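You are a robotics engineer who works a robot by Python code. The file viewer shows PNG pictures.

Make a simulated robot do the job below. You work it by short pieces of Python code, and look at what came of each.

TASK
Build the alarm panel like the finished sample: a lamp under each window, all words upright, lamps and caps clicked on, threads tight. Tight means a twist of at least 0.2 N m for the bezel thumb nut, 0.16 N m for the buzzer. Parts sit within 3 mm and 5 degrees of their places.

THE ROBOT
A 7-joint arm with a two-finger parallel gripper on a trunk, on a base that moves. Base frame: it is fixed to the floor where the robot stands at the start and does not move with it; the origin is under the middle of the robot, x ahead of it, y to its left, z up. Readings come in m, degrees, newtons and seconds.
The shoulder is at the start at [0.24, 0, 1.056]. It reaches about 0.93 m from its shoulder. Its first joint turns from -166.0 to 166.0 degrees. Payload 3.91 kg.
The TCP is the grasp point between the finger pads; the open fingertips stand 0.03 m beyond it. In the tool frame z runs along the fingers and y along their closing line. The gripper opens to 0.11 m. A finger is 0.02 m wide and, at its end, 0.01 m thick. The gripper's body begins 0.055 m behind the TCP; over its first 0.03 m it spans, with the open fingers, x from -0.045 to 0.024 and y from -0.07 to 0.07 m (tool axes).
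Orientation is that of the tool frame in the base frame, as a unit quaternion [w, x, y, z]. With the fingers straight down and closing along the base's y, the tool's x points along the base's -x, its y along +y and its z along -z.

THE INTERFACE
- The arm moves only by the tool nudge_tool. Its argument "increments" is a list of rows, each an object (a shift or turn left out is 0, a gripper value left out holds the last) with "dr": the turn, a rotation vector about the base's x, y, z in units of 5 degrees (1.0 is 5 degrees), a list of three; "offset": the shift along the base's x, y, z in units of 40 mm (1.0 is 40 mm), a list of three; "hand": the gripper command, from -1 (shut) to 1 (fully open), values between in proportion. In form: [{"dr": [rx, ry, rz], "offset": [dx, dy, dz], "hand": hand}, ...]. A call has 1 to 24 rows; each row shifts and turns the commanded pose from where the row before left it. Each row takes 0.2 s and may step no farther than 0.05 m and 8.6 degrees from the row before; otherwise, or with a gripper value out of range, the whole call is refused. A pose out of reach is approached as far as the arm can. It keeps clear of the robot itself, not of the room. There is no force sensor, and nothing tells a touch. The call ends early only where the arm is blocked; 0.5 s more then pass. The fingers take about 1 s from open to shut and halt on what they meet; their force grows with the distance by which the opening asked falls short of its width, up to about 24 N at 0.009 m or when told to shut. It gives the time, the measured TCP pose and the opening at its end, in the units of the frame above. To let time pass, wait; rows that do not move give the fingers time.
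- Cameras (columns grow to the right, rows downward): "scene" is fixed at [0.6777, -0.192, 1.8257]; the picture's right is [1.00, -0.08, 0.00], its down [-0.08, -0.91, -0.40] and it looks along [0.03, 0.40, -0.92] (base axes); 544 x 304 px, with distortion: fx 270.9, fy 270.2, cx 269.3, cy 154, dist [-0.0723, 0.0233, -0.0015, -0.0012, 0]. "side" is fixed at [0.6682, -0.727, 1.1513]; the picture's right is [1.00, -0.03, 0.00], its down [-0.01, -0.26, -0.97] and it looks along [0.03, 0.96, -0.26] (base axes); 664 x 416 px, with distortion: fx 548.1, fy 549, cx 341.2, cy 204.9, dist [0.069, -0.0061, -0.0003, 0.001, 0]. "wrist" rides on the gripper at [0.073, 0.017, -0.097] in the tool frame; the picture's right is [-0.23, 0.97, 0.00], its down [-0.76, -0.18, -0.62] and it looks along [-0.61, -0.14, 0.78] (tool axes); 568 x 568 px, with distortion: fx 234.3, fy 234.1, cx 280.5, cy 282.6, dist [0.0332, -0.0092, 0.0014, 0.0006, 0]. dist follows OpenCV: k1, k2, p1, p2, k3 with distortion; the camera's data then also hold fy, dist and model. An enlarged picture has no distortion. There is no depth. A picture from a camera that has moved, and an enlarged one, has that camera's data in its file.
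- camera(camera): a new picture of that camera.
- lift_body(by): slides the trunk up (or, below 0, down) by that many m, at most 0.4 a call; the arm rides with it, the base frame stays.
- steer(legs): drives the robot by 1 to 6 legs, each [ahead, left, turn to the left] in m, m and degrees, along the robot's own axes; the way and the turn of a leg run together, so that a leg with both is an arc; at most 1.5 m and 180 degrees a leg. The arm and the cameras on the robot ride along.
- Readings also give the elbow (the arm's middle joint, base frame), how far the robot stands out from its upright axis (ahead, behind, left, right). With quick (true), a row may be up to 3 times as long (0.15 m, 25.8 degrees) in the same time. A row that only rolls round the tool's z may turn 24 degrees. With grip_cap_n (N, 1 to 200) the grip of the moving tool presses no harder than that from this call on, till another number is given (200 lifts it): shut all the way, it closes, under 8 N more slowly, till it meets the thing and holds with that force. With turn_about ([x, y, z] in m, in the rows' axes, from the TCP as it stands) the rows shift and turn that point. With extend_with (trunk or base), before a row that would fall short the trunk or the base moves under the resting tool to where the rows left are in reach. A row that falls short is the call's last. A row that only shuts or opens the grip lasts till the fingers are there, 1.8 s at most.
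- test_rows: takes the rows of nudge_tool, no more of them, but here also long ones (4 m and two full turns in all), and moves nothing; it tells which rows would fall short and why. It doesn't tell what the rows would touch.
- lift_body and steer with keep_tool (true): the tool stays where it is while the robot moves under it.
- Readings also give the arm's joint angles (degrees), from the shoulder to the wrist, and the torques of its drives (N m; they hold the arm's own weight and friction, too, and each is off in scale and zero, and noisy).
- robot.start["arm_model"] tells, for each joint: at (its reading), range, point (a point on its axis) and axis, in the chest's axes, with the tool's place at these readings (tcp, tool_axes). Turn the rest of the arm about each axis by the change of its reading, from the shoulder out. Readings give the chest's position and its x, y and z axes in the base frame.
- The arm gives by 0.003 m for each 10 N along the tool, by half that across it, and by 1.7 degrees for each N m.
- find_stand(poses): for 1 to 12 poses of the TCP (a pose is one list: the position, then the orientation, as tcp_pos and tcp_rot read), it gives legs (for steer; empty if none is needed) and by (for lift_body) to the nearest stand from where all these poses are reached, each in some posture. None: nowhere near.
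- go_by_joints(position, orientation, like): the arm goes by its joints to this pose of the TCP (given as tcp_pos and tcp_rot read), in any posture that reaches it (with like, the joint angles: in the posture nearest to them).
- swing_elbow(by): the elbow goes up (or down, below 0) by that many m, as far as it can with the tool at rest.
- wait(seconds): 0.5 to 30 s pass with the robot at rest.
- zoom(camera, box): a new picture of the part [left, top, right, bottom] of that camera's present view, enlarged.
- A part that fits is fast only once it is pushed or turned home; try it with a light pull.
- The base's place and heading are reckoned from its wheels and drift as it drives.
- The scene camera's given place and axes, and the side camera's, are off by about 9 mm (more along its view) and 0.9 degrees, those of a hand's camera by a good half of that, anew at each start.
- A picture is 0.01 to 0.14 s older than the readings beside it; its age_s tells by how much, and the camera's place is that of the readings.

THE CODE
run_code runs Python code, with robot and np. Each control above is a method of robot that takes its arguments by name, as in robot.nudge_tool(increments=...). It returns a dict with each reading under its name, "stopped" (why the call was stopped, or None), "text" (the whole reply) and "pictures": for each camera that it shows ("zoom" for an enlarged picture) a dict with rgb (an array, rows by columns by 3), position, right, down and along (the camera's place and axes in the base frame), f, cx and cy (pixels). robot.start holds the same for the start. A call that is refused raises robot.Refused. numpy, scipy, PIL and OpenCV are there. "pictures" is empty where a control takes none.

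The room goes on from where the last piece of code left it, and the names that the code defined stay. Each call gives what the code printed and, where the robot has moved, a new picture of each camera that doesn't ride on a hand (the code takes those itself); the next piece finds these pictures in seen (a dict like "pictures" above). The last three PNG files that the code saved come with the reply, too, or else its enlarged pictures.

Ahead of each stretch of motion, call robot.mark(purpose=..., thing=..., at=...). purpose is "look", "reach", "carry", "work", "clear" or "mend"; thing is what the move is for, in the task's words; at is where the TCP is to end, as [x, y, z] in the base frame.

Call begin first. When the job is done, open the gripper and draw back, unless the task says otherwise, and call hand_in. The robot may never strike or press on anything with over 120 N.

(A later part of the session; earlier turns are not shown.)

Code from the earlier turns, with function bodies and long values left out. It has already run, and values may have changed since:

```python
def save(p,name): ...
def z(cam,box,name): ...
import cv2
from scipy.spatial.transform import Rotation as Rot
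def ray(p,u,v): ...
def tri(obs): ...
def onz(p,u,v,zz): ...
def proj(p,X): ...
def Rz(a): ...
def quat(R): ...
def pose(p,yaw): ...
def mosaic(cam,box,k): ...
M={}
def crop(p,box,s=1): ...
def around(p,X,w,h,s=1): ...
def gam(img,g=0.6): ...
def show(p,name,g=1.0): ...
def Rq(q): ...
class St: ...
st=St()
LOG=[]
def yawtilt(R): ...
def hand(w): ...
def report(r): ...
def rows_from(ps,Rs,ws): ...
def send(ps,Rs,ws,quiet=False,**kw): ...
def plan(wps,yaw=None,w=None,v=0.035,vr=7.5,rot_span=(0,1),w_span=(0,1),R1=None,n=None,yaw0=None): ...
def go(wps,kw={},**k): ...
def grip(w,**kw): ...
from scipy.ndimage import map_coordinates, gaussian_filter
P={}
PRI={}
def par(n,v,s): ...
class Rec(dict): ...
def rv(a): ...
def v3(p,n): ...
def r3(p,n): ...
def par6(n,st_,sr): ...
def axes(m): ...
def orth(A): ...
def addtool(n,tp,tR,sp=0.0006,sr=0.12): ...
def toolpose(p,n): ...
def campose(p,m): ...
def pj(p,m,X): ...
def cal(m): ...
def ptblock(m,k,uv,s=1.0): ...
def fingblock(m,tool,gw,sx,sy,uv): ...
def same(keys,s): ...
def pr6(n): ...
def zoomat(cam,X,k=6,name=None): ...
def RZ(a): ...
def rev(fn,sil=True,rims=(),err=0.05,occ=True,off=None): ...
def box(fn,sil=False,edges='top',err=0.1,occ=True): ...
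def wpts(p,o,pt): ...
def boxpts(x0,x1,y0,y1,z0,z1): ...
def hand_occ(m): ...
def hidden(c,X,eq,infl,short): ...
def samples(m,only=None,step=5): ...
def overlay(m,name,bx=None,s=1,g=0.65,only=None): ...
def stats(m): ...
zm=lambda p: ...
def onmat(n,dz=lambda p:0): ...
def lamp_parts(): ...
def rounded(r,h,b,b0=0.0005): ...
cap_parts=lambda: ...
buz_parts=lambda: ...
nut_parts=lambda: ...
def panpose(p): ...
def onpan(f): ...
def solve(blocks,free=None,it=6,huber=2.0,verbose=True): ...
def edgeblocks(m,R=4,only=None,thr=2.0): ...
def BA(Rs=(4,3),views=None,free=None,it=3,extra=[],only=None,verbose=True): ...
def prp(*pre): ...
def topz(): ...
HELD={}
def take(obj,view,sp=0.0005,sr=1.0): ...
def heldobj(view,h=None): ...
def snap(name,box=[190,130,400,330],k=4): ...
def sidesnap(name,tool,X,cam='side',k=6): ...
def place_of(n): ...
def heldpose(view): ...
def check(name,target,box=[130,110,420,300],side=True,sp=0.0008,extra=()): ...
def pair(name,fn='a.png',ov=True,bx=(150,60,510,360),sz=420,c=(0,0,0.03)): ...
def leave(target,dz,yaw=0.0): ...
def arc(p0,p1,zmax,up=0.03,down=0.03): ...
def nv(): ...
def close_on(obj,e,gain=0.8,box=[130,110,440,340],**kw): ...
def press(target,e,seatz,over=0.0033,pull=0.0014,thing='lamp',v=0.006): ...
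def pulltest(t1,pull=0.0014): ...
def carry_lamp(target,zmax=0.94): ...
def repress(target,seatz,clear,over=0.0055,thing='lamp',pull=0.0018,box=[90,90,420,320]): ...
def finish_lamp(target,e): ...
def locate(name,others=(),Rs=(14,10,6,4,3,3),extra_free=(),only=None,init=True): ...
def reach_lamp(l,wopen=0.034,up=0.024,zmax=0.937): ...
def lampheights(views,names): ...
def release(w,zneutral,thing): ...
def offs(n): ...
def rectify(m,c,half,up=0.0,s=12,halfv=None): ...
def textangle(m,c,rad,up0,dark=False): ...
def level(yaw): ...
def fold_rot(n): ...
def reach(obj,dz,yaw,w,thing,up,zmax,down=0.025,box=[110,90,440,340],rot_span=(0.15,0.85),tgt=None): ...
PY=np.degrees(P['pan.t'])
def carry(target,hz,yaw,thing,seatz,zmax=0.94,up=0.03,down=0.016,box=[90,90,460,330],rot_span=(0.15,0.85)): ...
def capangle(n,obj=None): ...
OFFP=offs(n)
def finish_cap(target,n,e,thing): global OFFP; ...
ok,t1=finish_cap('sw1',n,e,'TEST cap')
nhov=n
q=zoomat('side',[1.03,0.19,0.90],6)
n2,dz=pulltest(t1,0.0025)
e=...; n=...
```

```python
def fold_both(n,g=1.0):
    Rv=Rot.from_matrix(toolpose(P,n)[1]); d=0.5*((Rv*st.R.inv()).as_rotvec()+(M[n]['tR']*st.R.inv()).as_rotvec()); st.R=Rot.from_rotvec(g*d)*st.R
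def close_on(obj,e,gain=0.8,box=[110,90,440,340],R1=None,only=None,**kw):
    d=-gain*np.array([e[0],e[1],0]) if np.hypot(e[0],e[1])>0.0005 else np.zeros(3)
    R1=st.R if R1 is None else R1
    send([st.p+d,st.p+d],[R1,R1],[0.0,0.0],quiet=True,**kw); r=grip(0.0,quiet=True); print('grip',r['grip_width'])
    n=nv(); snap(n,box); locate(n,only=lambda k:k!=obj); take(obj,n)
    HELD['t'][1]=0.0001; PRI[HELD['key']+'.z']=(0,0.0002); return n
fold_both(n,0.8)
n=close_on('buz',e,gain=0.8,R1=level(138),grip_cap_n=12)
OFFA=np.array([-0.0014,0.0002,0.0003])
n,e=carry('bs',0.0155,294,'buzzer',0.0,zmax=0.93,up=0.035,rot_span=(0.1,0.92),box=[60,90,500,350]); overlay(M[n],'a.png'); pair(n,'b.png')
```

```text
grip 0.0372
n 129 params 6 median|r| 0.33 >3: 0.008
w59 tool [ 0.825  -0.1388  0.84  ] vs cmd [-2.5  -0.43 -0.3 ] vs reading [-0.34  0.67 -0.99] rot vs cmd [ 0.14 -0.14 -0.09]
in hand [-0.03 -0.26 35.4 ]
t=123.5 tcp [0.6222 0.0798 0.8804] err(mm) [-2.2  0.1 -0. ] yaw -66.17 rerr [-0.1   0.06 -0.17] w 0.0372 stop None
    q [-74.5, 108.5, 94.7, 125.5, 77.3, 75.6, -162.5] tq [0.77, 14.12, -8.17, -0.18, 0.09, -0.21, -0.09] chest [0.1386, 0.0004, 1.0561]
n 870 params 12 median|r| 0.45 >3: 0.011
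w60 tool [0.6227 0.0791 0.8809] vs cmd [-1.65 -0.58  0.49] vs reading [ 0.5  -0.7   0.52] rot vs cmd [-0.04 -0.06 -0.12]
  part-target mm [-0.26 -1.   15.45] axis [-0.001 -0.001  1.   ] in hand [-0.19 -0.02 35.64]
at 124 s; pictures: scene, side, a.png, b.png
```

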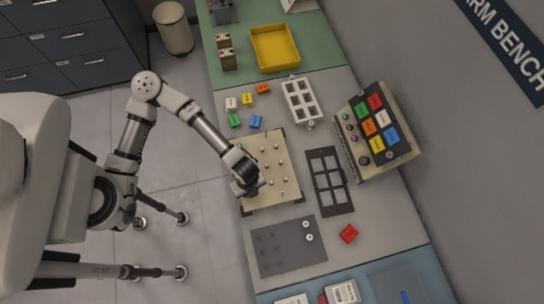

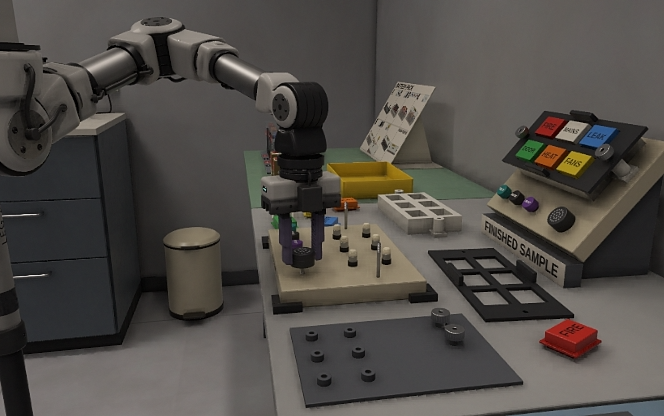

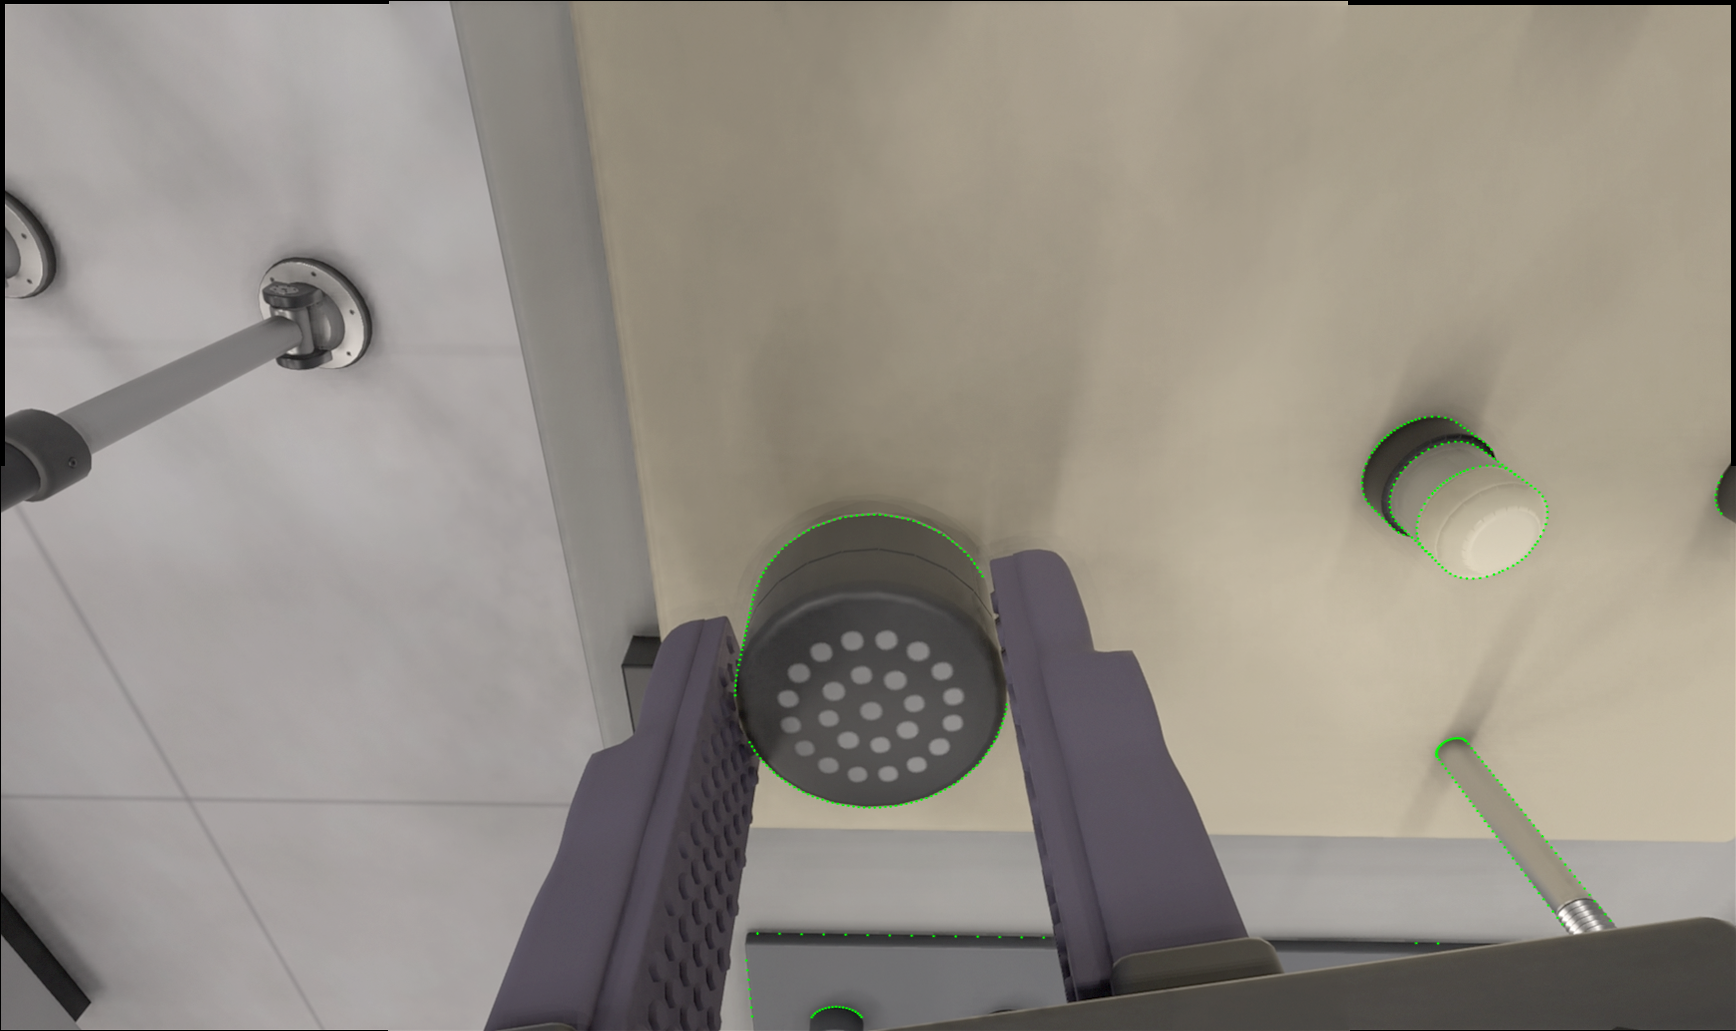

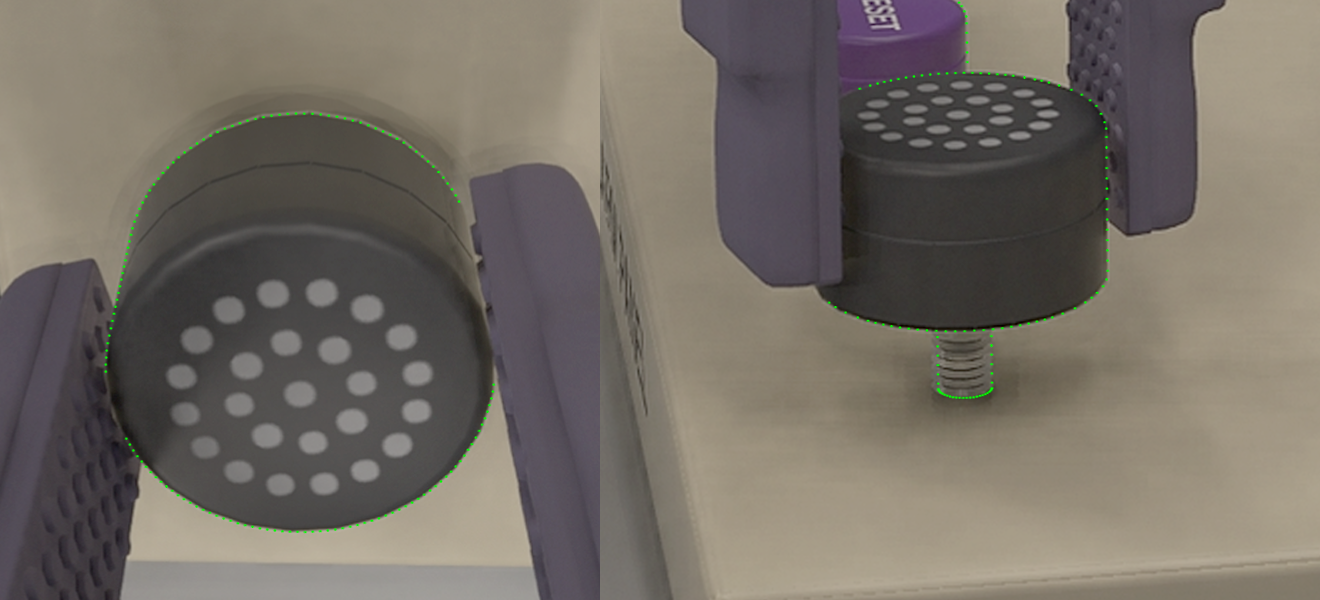

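```python
OFFP=offs(n); s=place_of('bs')
robot.mark(purpose='work',thing='buzzer',at=[s[0],s[1],s[2]+0.0355])
p0=st.p.copy(); d=np.array([-e[0],-e[1],0])
go([p0+d+[0,0,-0.003],p0+d+[0,0,0.0035-e[2]]],v=0.005)
n=nv(); e=check(n,'bs',box=[130,90,500,350],sp=0.0004); pair(n,'b.png')
```

```text
t=124.6 tcp [0.6224 0.0808 0.8688] err(mm) [-2.2  0.1  0.3] yaw -66.33 rerr [-0.03  0.16 -0.33] w 0.0372 stop None
    q [-74.1, 107.8, 96.4, 125.5, 78.8, 74.7, -162.8] tq [0.58, 13.45, -8.56, -0.85, 0.19, -0.35, -0.02] chest [0.1385, 0.0004, 1.0561]
n 826 params 12 median|r| 0.44 >3: 0.012
w61 tool [0.6227 0.08   0.8694] vs cmd [-1.93 -0.68  0.95] vs reading [ 0.29 -0.79  0.63] rot vs cmd [-0.15  0.06 -0.17]
  part-target mm [-0.4  -0.14  3.64] axis [ 0.005 -0.007  1.   ] in hand [-0.15 -0.06 35.96]
at 125 s; pictures: scene, side, b.png
```

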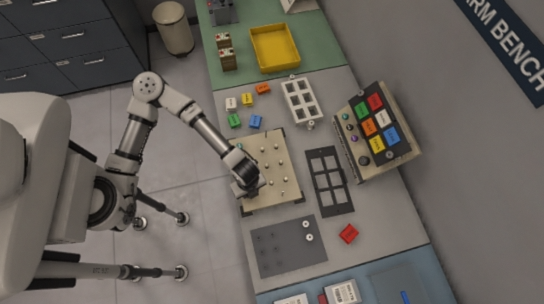

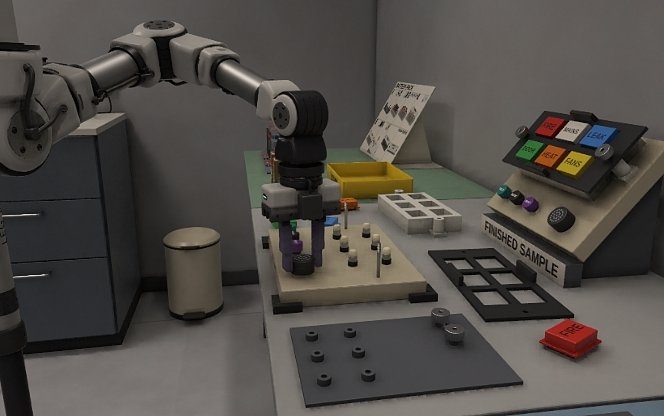

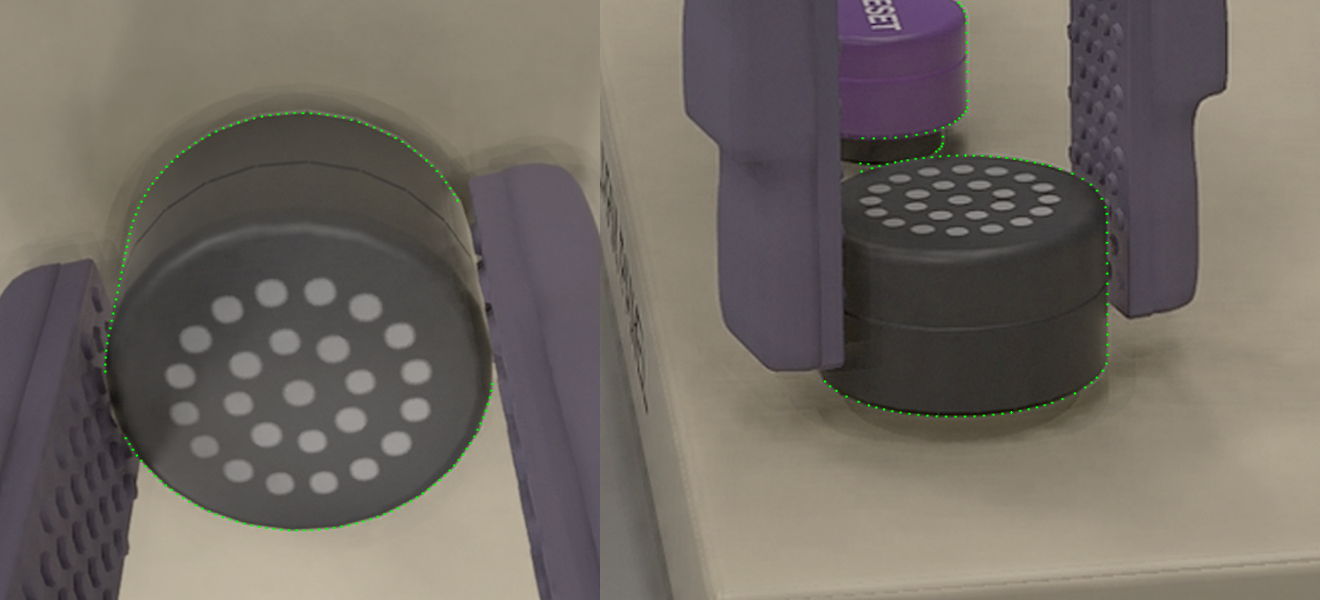

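```python
go([st.p+[0.0003,0.0001,-0.0042]],n=3)
n=nv(); e=check(n,'bs',box=[130,90,500,350],sp=0.0004); pair(n,'b.png')
```

```text
t=125.5 tcp [0.6236 0.0812 0.8688] err(mm) [-1.3  0.4  4.5] yaw -66.33 rerr [-0.03  0.16 -0.33] w 0.0379 stop None
    q [-73.9, 107.7, 96.7, 125.4, 78.9, 74.6, -162.8] tq [0.8, 12.14, -5.96, -0.42, 0.51, -0.75, -0.1] chest [0.1399, 0.0004, 1.0561]
n 843 params 12 median|r| 0.44 >3: 0.012
w62 tool [0.6228 0.0798 0.8681] vs cmd [-2.13 -1.    3.8 ] vs reading [-0.81 -1.41 -0.71] rot vs cmd [-0.1   0.16 -0.18]
  part-target mm [-0.42 -0.16  3.62] axis [ 0.005 -0.007  1.   ] in hand [ 0.02 -0.04 34.64]
at 126 s; pictures: scene, side, b.png
```

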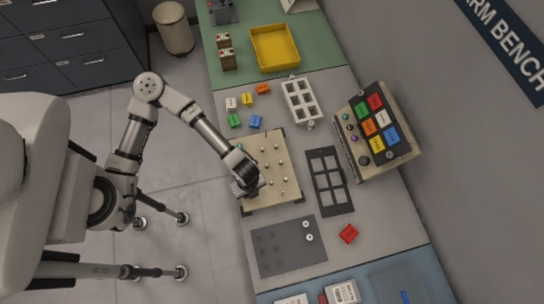

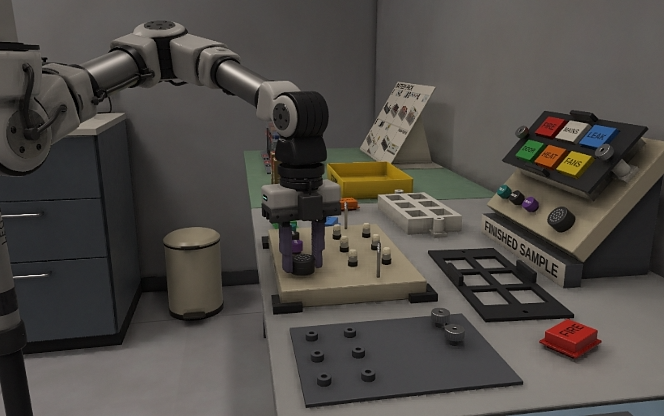

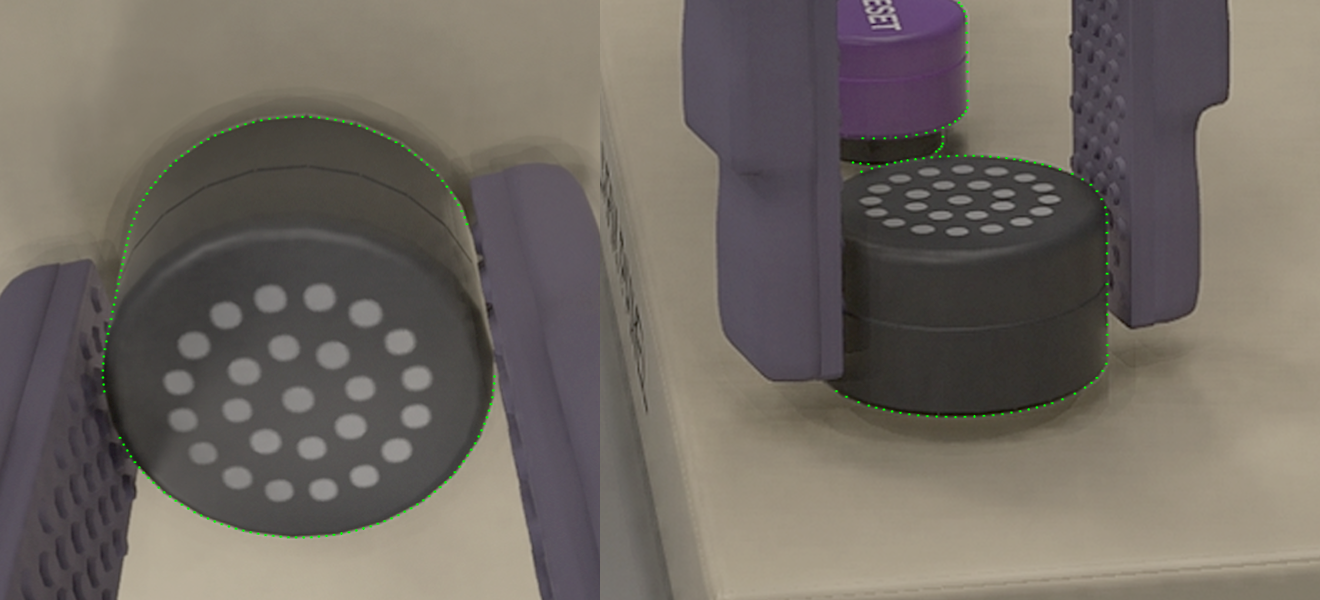

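```python
def roll(deg,step=16,w=None,quiet=False,**kw):
    """clockwise seen from above for deg>0, about the tool's own z"""
    n=int(max(2,np.ceil(abs(deg)/step*1.2))); x=np.arange(1,n+1)/n; a=0.17; vm=1/(1-a)
    s=np.where(x<a,vm*x*x/(2*a),np.where(x>1-a,1-vm*(1-x)**2/(2*a),vm*(x-a/2)))
    Rs=[st.R*Rot.from_euler('z',deg*k,degrees=True) for k in s]
    return send([st.p]*n,Rs,[w]*n,quiet=quiet,**kw)
def dots(n,t):
    img=rectify(M[n],t+[0,0,P['bz.h']],0.016,0,14); g=cv2.GaussianBlur(img.mean(2).astype(np.float32),(0,0),3); H=g.shape[0]; c=(H-1)/2
    th=np.arange(720)*np.pi/360; out=[]
    for rr,k in ((6.2,8),(11.8,15)):
        v=map_coordinates(g,[c-rr*14*np.cos(th),c-rr*14*np.sin(th)],order=1); F=np.fft.rfft(v-v.mean()); k=int(np.argmax(abs(F[5:20]))+5); out.append((k,round(float(np.degrees(-np.angle(F[k]))/k%(360/k)),1)))
    return out
print(dots(n,heldpose(n)[0]))
roll(180)
n=nv(); e=check(n,'bs',box=[110,90,500,350],sp=0.0008); pair(n,'b.png'); print(dots(n,heldpose(n)[0]))
```

```text
[(8, 23.2), (16, 0.6)]
t=128.8 tcp [0.6235 0.0788 0.8671] err(mm) [-1.4 -2.   2.8] yaw 114.24 rerr [-0.12 -0.19  0.24] w 0.0374 stop None
    q [-74.7, 98.0, 91.7, 125.7, 84.6, 83.9, 15.1] tq [0.16, 11.9, -6.31, 0.44, 0.1, -0.24, -0.04] chest [0.14, 0.0002, 1.0576]
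n 806 params 12 median|r| 0.45 >3: 0.032
w63 tool [0.6225 0.08   0.8672] vs cmd [-2.39 -0.82  2.94] vs reading [-0.97  1.17  0.12] rot vs cmd [-0.06 -0.15  0.42]
  part-target mm [-0.4   0.1   2.89] axis [-0.001 -0.006  1.   ] in hand [-0.04 -0.07 34.5 ]
[(8, 23.8), (16, 1.4)]
at 129 s; pictures: scene, side, b.png
```

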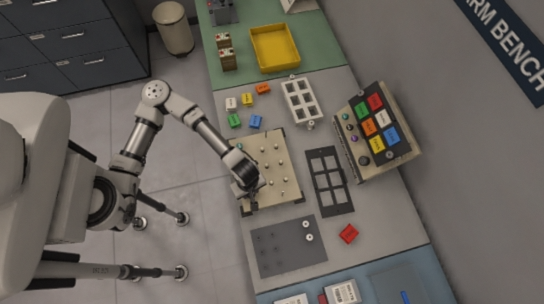

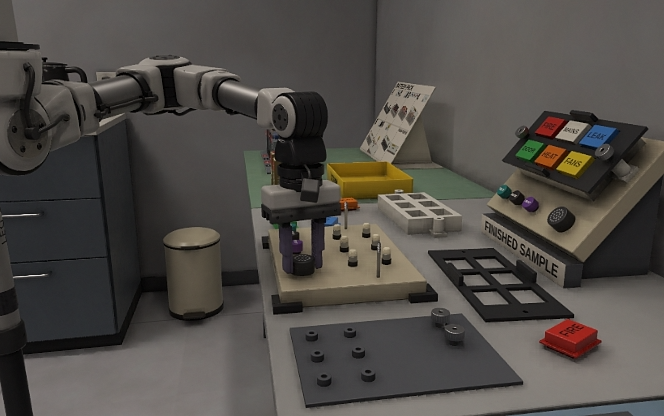

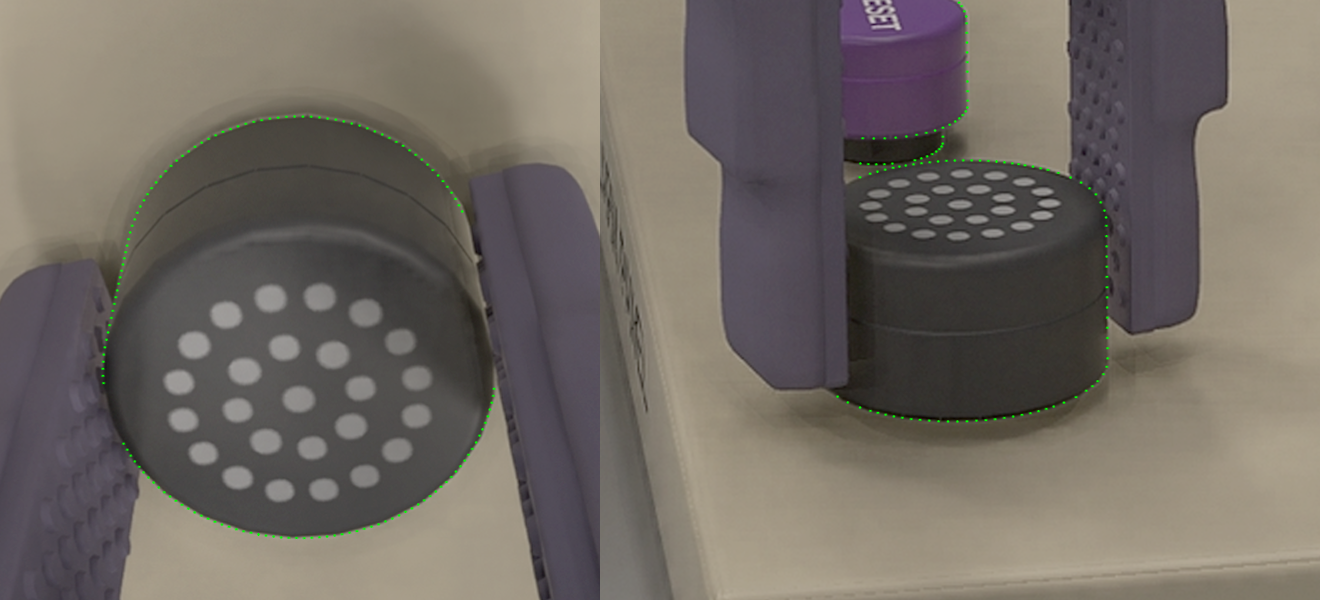

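```python
roll(145)
n=nv(); e=check(n,'bs',box=[110,90,500,350],sp=0.0008); print(dots(n,heldpose(n)[0])); pair(n,'b.png')
```

```text
t=131.4 tcp [0.6231 0.0799 0.8667] err(mm) [-1.8 -0.9  2.4] yaw -30.63 rerr [-0.22  0.06  0.37] w 0.0374 stop None
    q [-74.6, 94.0, 89.9, 125.5, 86.5, 87.8, 159.9] tq [0.76, 13.23, -7.56, 0.16, 0.62, -0.51, -0.07] chest [0.1393, -0.0001, 1.0576]
n 815 params 12 median|r| 0.53 >3: 0.009
w64 tool [0.623  0.0798 0.8665] vs cmd [-1.92 -1.03  2.21] vs reading [-0.11 -0.14 -0.21] rot vs cmd [-0.08  0.11  0.52]
  part-target mm [-0.36 -0.08  2.5 ] axis [ 0.011 -0.004  1.   ] in hand [ 0.24 -0.03 34.16]
[(8, 14.1), (16, 14.1)]
at 131 s; pictures: scene, side, b.png
```

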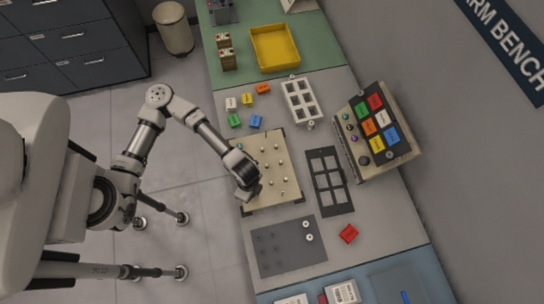

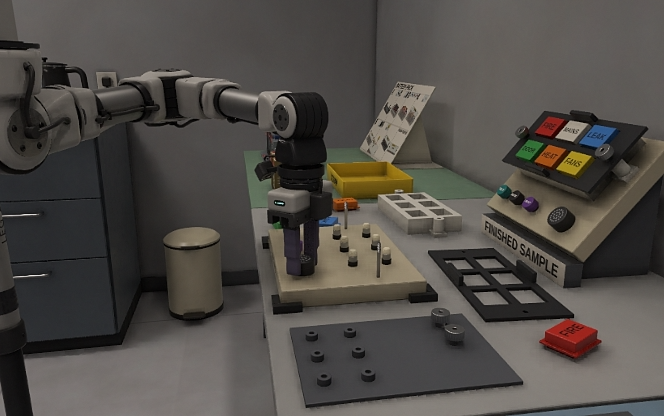

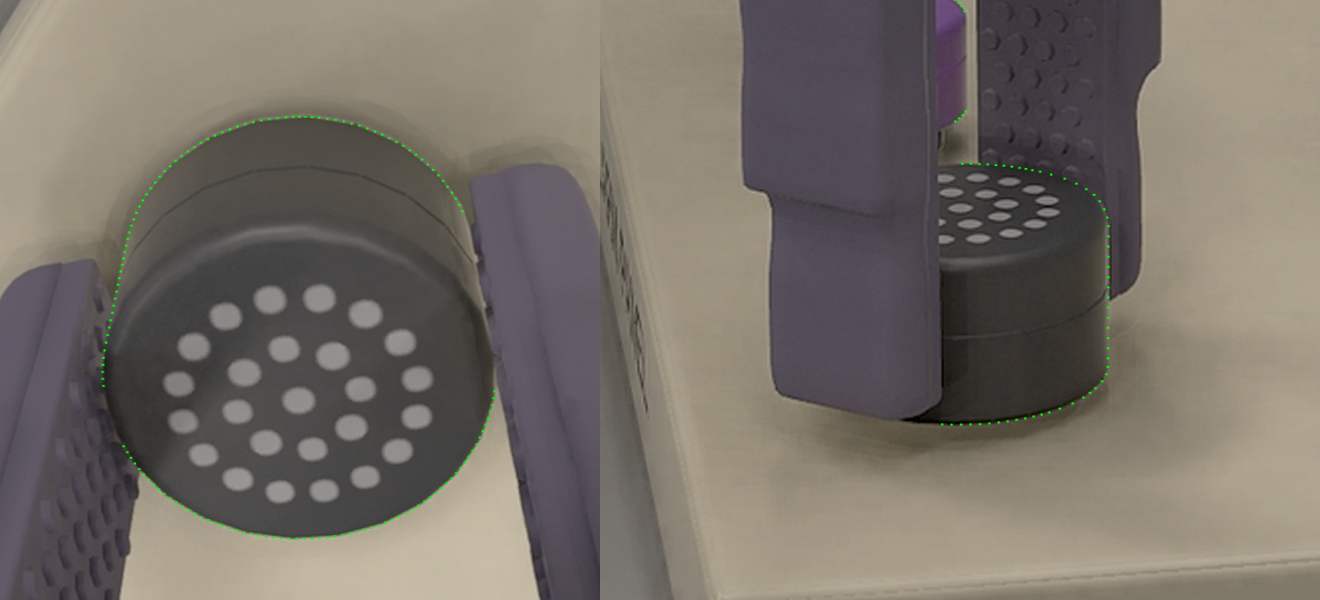

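```python
def regrip(back,wopen,up=0.003,down=0.0008,**kw):
    p=st.p+[0,0,up]; send([p,p],[st.R]*2,[wopen,wopen],quiet=True)
    roll(-back,step=22,quiet=True)
    r=grip(0.0,quiet=True,**kw); print('grip',r['grip_width'],'q7',r['joint angles'][6],'tq7',r['joint torques'][6])
    if down: send([st.p+[0,0,-down]],[st.R],[None],quiet=True)
def rebase_held(n,target,z):
    t,R=toolpose(P,n); to=place_of(target)+[0,0,z]; HELD['t']=R.T@(to-t)
regrip(322,0.05)
HELD['t']=np.array([0,0,0.0355]); 
for c in 'xyzabc': P[HELD['key']+'.'+c]=0.0
roll(322)
n=nv(); e=check(n,'bs',box=[110,90,500,350],sp=0.001); print(dots(n,heldpose(n)[0]),'expected',(14.1-322)%45); pair(n,'b.png')
```

```text
grip 0.0371 q7 -159.9 tq7 -0.07
t=143.4 tcp [0.6233 0.0791 0.8675] err(mm) [-1.6 -1.7  1. ] yaw -31.10 rerr [-0.14 -0.08 -0.1 ] w 0.0371 stop None
    q [-74.7, 93.9, 89.5, 125.5, 86.4, 88.0, 160.3] tq [0.8, 13.29, -8.14, -0.24, 0.45, -0.43, 0.05] chest [0.1399, 0.0006, 1.0577]
n 829 params 12 median|r| 0.54 >3: 0.008
w65 tool [0.6231 0.0796 0.8669] vs cmd [-1.77 -1.17  0.43] vs reading [-0.15  0.52 -0.59] rot vs cmd [-0.1   0.02  0.01]
  part-target mm [-0.3  -0.07  1.38] axis [ 0.006 -0.008  1.   ] in hand [ 0.46  0.04 35.7 ]
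[(8, 6.9), (16, 7.0)] expected 7.100000000000023
at 143 s; pictures: scene, side, b.png
```

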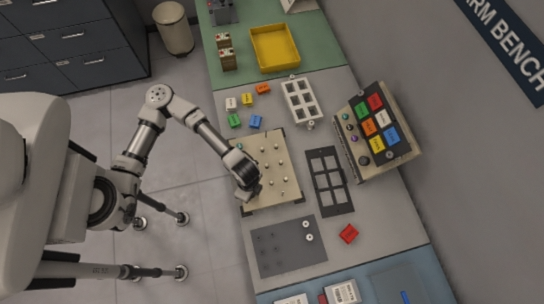

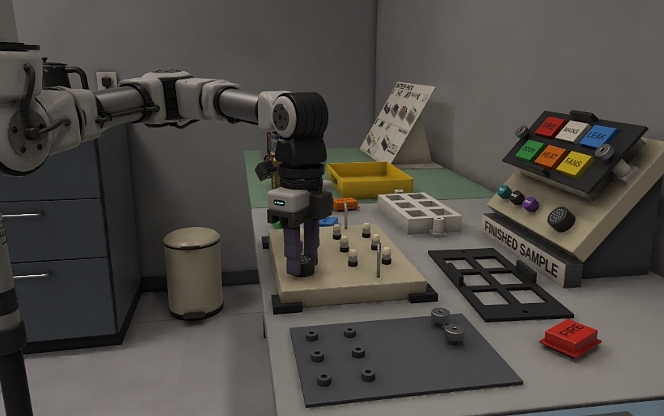

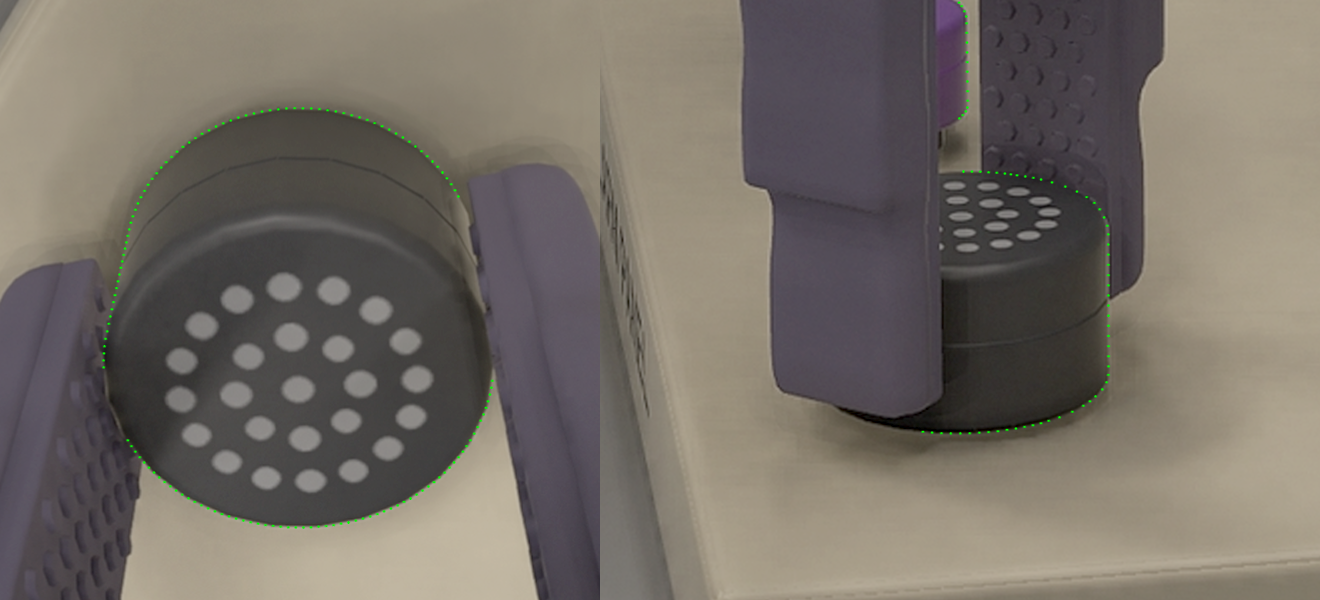

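```python
a0=dots(n,heldpose(n)[0])[0][1]
regrip(322,0.05,up=0.0003,down=0.0008)
roll(200)
n=nv(); e=check(n,'bs',box=[110,90,500,350],sp=0.001); print(dots(n,heldpose(n)[0]),'expected',(a0-200)%45); pair(n,'b.png')
```

```text
grip 0.0367 q7 -160.1 tq7 -0.05
t=153.3 tcp [0.6235 0.0805 0.8663] err(mm) [-1.4 -0.3  0.3] yaw 90.97 rerr [-0.16  0.16 -0.03] w 0.0367 stop None
    q [-74.7, 98.0, 91.6, 125.5, 84.1, 84.0, 38.6] tq [-1.17, 14.27, -8.39, -0.49, 0.37, 0.37, -0.08] chest [0.1408, 0.0005, 1.0549]
n 773 params 12 median|r| 0.47 >3: 0.021
w66 tool [0.6228 0.0803 0.8657] vs cmd [-2.1  -0.52 -0.26] vs reading [-0.68 -0.23 -0.58] rot vs cmd [-0.15  0.14  0.1 ]
  part-target mm [-0.24  0.12  0.54] axis [-0.002 -0.004  1.   ] in hand [ 0.16 -0.09 35.36]
[(8, 31.4), (16, 8.9)] expected 31.900000000000006
at 153 s; pictures: scene, side, b.png
```

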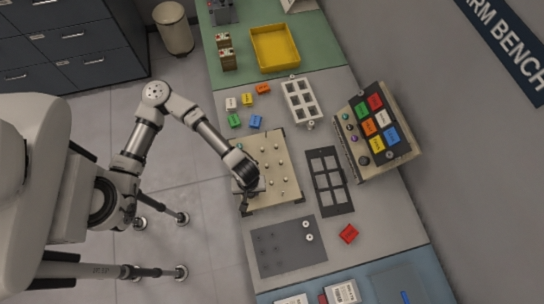

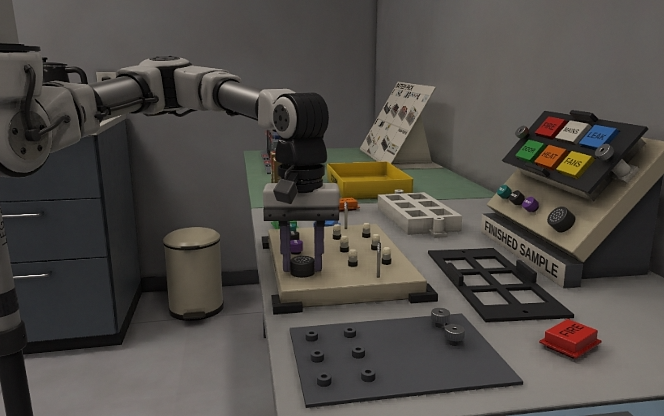

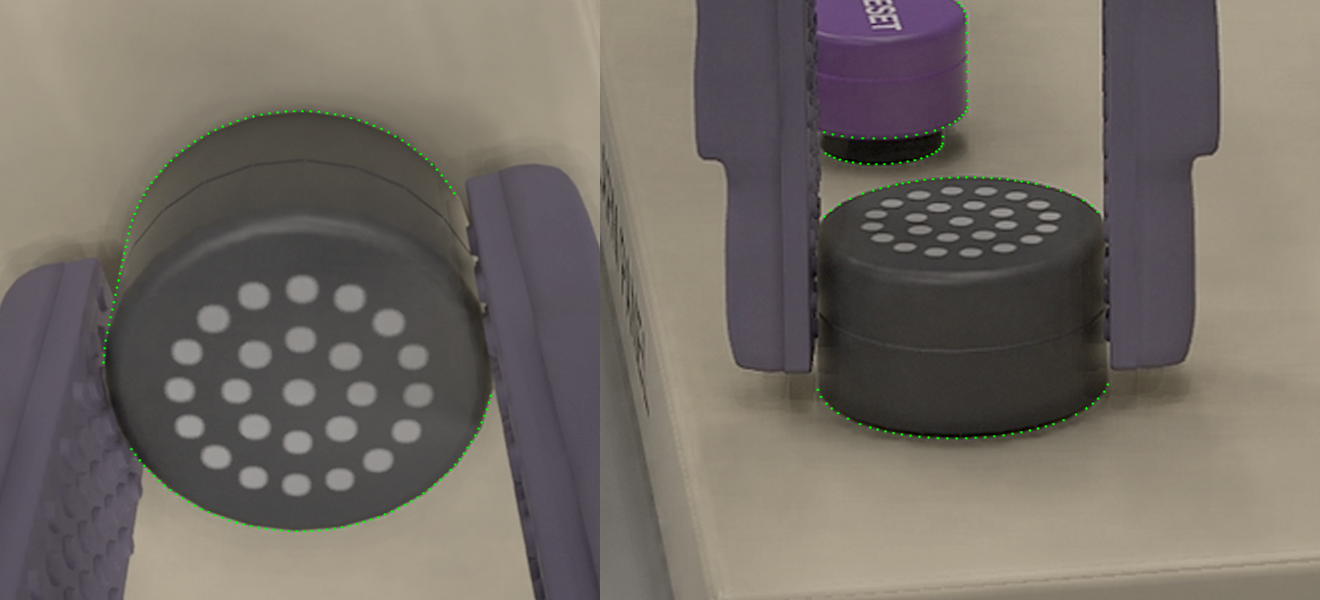

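```python
def tq7(r): return r['joint torques'][6]
a0=dots(n,heldpose(n)[0])[0][1]; tot=0
for d in (65,60):
    r=roll(d,step=12); tot+=d
    if tq7(r)>0.03: break
n=nv(); e=check(n,'bs',box=[110,90,500,350],sp=0.001); print(dots(n,heldpose(n)[0]),'expected',(a0-tot)%45); pair(n,'b.png')
```

```text
t=155.1 tcp [0.6234 0.0805 0.8661] err(mm) [-1.5 -0.3  0.1] yaw 26.13 rerr [0.09 0.14 0.13] w 0.0367 stop None
    q [-74.6, 95.3, 90.5, 125.5, 85.9, 86.7, 103.2] tq [0.32, 14.06, -9.07, 0.21, 0.12, 0.06, -0.09] chest [0.1398, -0.0013, 1.0582]
t=157.2 tcp [0.6234 0.0807 0.8659] err(mm) [-1.5 -0.1 -0.1] yaw -34.08 rerr [-0.   -0.   -0.08] w 0.0367 stop None
    q [-74.6, 94.2, 89.9, 125.6, 86.5, 87.8, 163.1] tq [0.18, 15.27, -11.76, -0.04, 0.04, -0.07, -0.11] chest [0.14, -0.0013, 1.0581]
n 814 params 12 median|r| 0.51 >3: 0.009
w67 tool [0.623  0.0796 0.8655] vs cmd [-1.93 -1.16 -0.52] vs reading [-0.42 -1.07 -0.44] rot vs cmd [ 0.16  0.1  -0.04]
  part-target mm [-0.36 -0.03  0.23] axis [ 0.007 -0.008  1.   ] in hand [ 0.26 -0.01 35.4 ]
[(8, 41.2), (16, 18.8)] expected 41.400000000000006
at 157 s; pictures: scene, side, b.png
```

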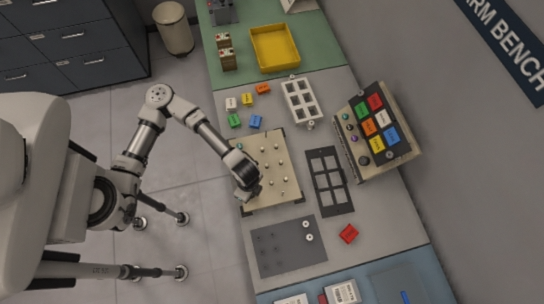

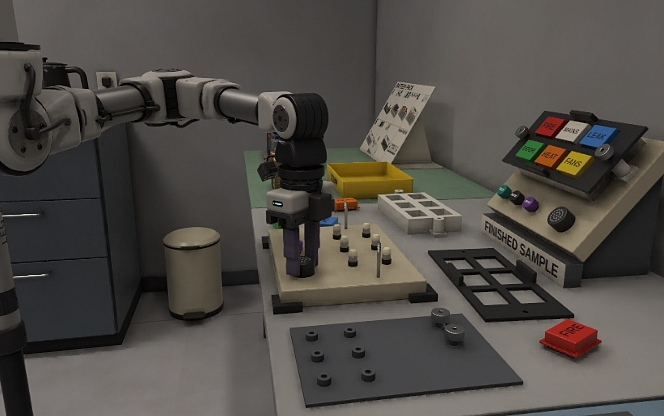

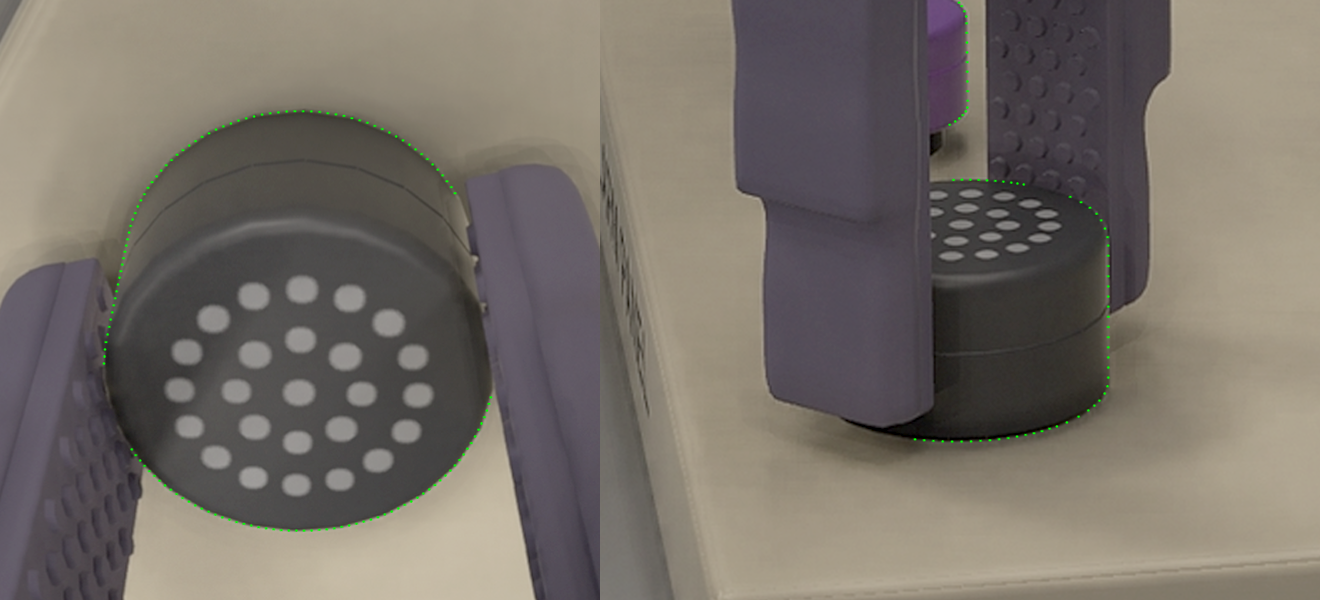

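```python
a0=dots(n,heldpose(n)[0])[0][1]
regrip(170,0.05,up=-0.0008,down=0.0005); tot=0
for d in (50,30,30,30):
    r=roll(d,step=10); tot+=d
    if tq7(r)>0.04: break
n=nv(); e=check(n,'bs',box=[110,90,500,350],sp=0.001); print(tot,dots(n,heldpose(n)[0]),'expected',(a0-tot)%45); pair(n,'b.png')
```

```text
grip 0.0372 q7 -6.5 tq7 -0.07
t=164.4 tcp [0.6235 0.0808 0.8658] err(mm) [-1.4  0.   1.1] yaw 85.87 rerr [-0.16  0.01 -0.13] w 0.0372 stop None
    q [-74.6, 97.2, 91.5, 125.5, 84.9, 84.6, 43.6] tq [-0.02, 13.17, -8.6, 0.25, -0.01, -0.01, 0.01] chest [0.1398, -0.0013, 1.0581]
t=165.5 tcp [0.6238 0.0801 0.865 ] err(mm) [-1.1 -0.7  0.3] yaw 56.21 rerr [-0.05  0.1   0.21] w 0.0372 stop None
    q [-74.6, 96.4, 91.1, 125.5, 85.3, 85.4, 73.2] tq [0.63, 13.29, -7.91, 0.81, -0.02, 0.0, -0.05] chest [0.1396, -0.0013, 1.0582]
t=166.6 tcp [0.624  0.0808 0.865 ] err(mm) [-0.9  0.   0.3] yaw 26.13 rerr [ 0.   -0.    0.13] w 0.0371 stop None
    q [-74.6, 95.7, 90.8, 125.5, 85.8, 86.0, 103.1] tq [0.21, 14.18, -9.42, 0.52, -0.01, -0.13, 0.07] chest [0.1399, -0.0013, 1.0581]
n 736 params 12 median|r| 0.49 >3: 0.024
w68 tool [0.6233 0.0802 0.8646] vs cmd [-1.59 -0.64 -0.04] vs reading [-0.68 -0.65 -0.36] rot vs cmd [-0.07  0.1   0.32]
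  part-target mm [-0.29 -0.03 -0.12] axis [-0.007 -0.002  1.   ] in hand [ 0.55 -0.   34.94]
110 [(8, 36.5), (16, 14.0)] expected 21.200000000000003
at 167 s; pictures: scene, side, b.png
```

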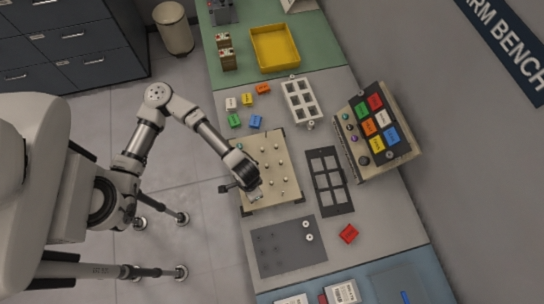

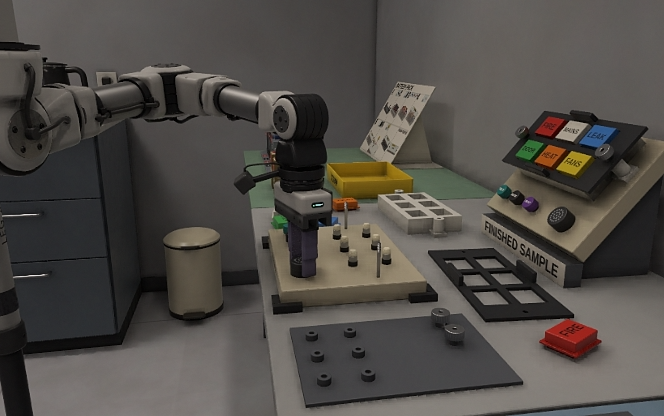

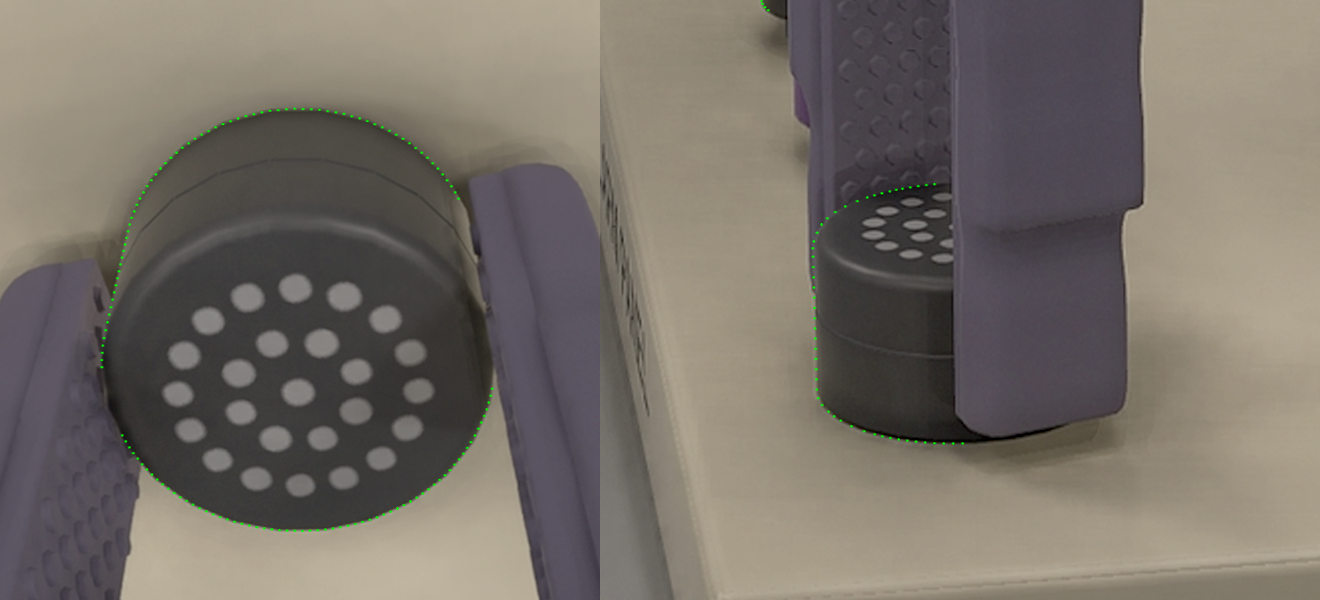

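```python
a0=dots(n,heldpose(n)[0])[0][1]
r=grip(0.0,grip_cap_n=22)
r=roll(15,step=6)
n=nv(); e=check(n,'bs',box=[110,90,500,350],sp=0.001); print(dots(n,heldpose(n)[0]),'expected',(a0-15)%45,'before',a0)
T=np.array([l[2]['joint torques'][6] for l in LOG]); print('free tq7 mean/sd',T[:70].mean(),T[:70].std())
```

```text
t=167.3 tcp [0.624  0.0808 0.865 ] err(mm) [-0.9  0.   0.3] yaw 26.13 rerr [ 0.   -0.    0.13] w 0.0367 stop None
    q [-74.6, 95.7, 90.8, 125.5, 85.8, 86.0, 103.1] tq [0.22, 14.04, -8.43, 0.47, -0.05, -0.13, -0.05] chest [0.1398, -0.0013, 1.0581]
t=168.3 tcp [0.6245 0.0809 0.8651] err(mm) [-0.4  0.1  0.4] yaw 11.59 rerr [-0.1  -0.13  0.59] w 0.0363 stop None
    q [-74.7, 94.4, 90.5, 125.6, 86.7, 87.0, 117.6] tq [-0.34, 13.65, -8.2, 1.38, -0.26, 0.41, 0.08] chest [0.1403, 0.0008, 1.0588]
n 794 params 12 median|r| 0.47 >3: 0.014
w69 tool [0.624  0.08   0.8647] vs cmd [-0.87 -0.83 -0.03] vs reading [-0.46 -0.94 -0.44] rot vs cmd [0.03 0.04 0.86]
  part-target mm [-0.18 -0.18 -0.16] axis [-0.003 -0.001  1.   ] in hand [ 1.17 -0.03 34.99]
[(8, 29.1), (16, 6.7)] expected 21.5 before 36.5
free tq7 mean/sd -0.0887142857142857 0.04319131620960824
at 168 s; pictures: scene, side, 812_zoom.png, 813_zoom.png, 815_zoom.png
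```

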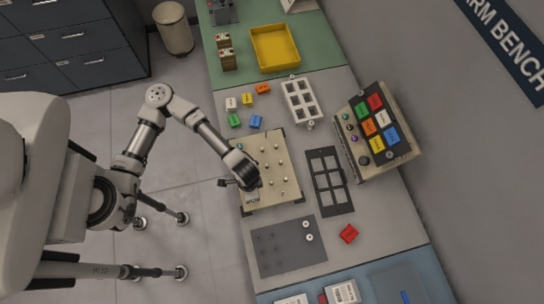

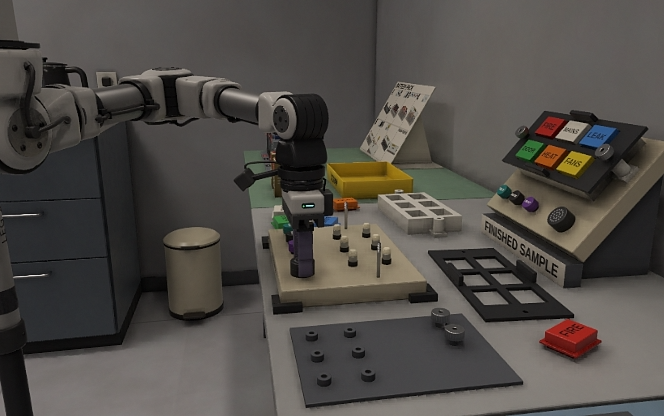

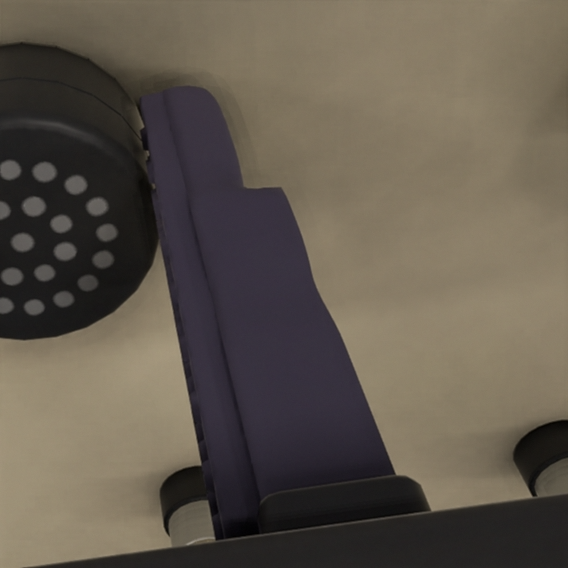

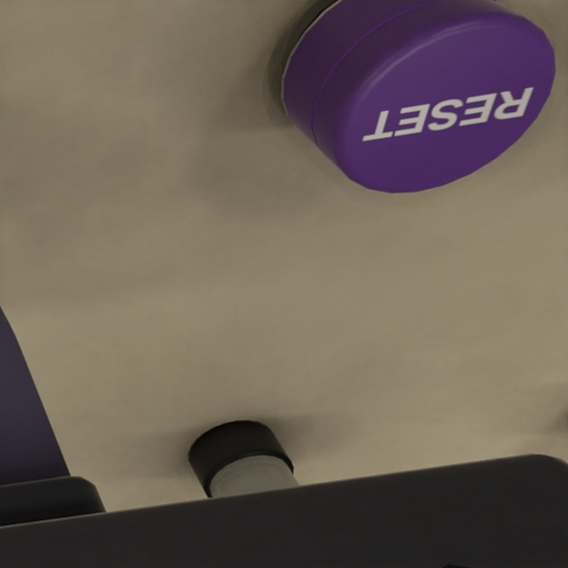

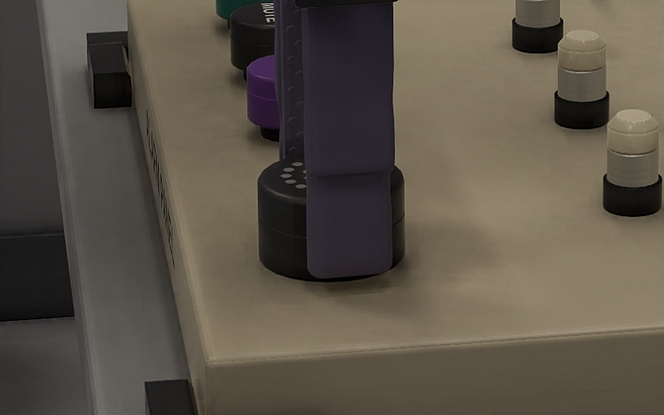

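```python
def tqavg(k=6):
    v=[]
    for i in range(k):
        r=robot.wait(seconds=0.5); v.append(r['joint torques'][6])
    st.last=r; print('tq7',v,'mean-zero %.3f'%(np.mean(v)+0.089)); return np.mean(v)+0.089
tqavg(6); report(st.last); pair(n,'b.png')
```

```text
tq7 [0.09, 0.13, 0.05, 0.12, 0.1, 0.02] mean-zero 0.174
t=171.3 tcp [0.6244 0.0809 0.8651] err(mm) [-0.5  0.1  0.4] yaw 11.36 rerr [-0.11 -0.01  0.36] w 0.0362 stop None
    q [-74.7, 94.4, 90.4, 125.6, 86.8, 86.9, 117.8] tq [0.1, 14.09, -7.97, 1.34, -0.34, 0.48, 0.02] chest [0.1402, 0.0009, 1.0588]
at 171 s; pictures: scene, side, b.png
```

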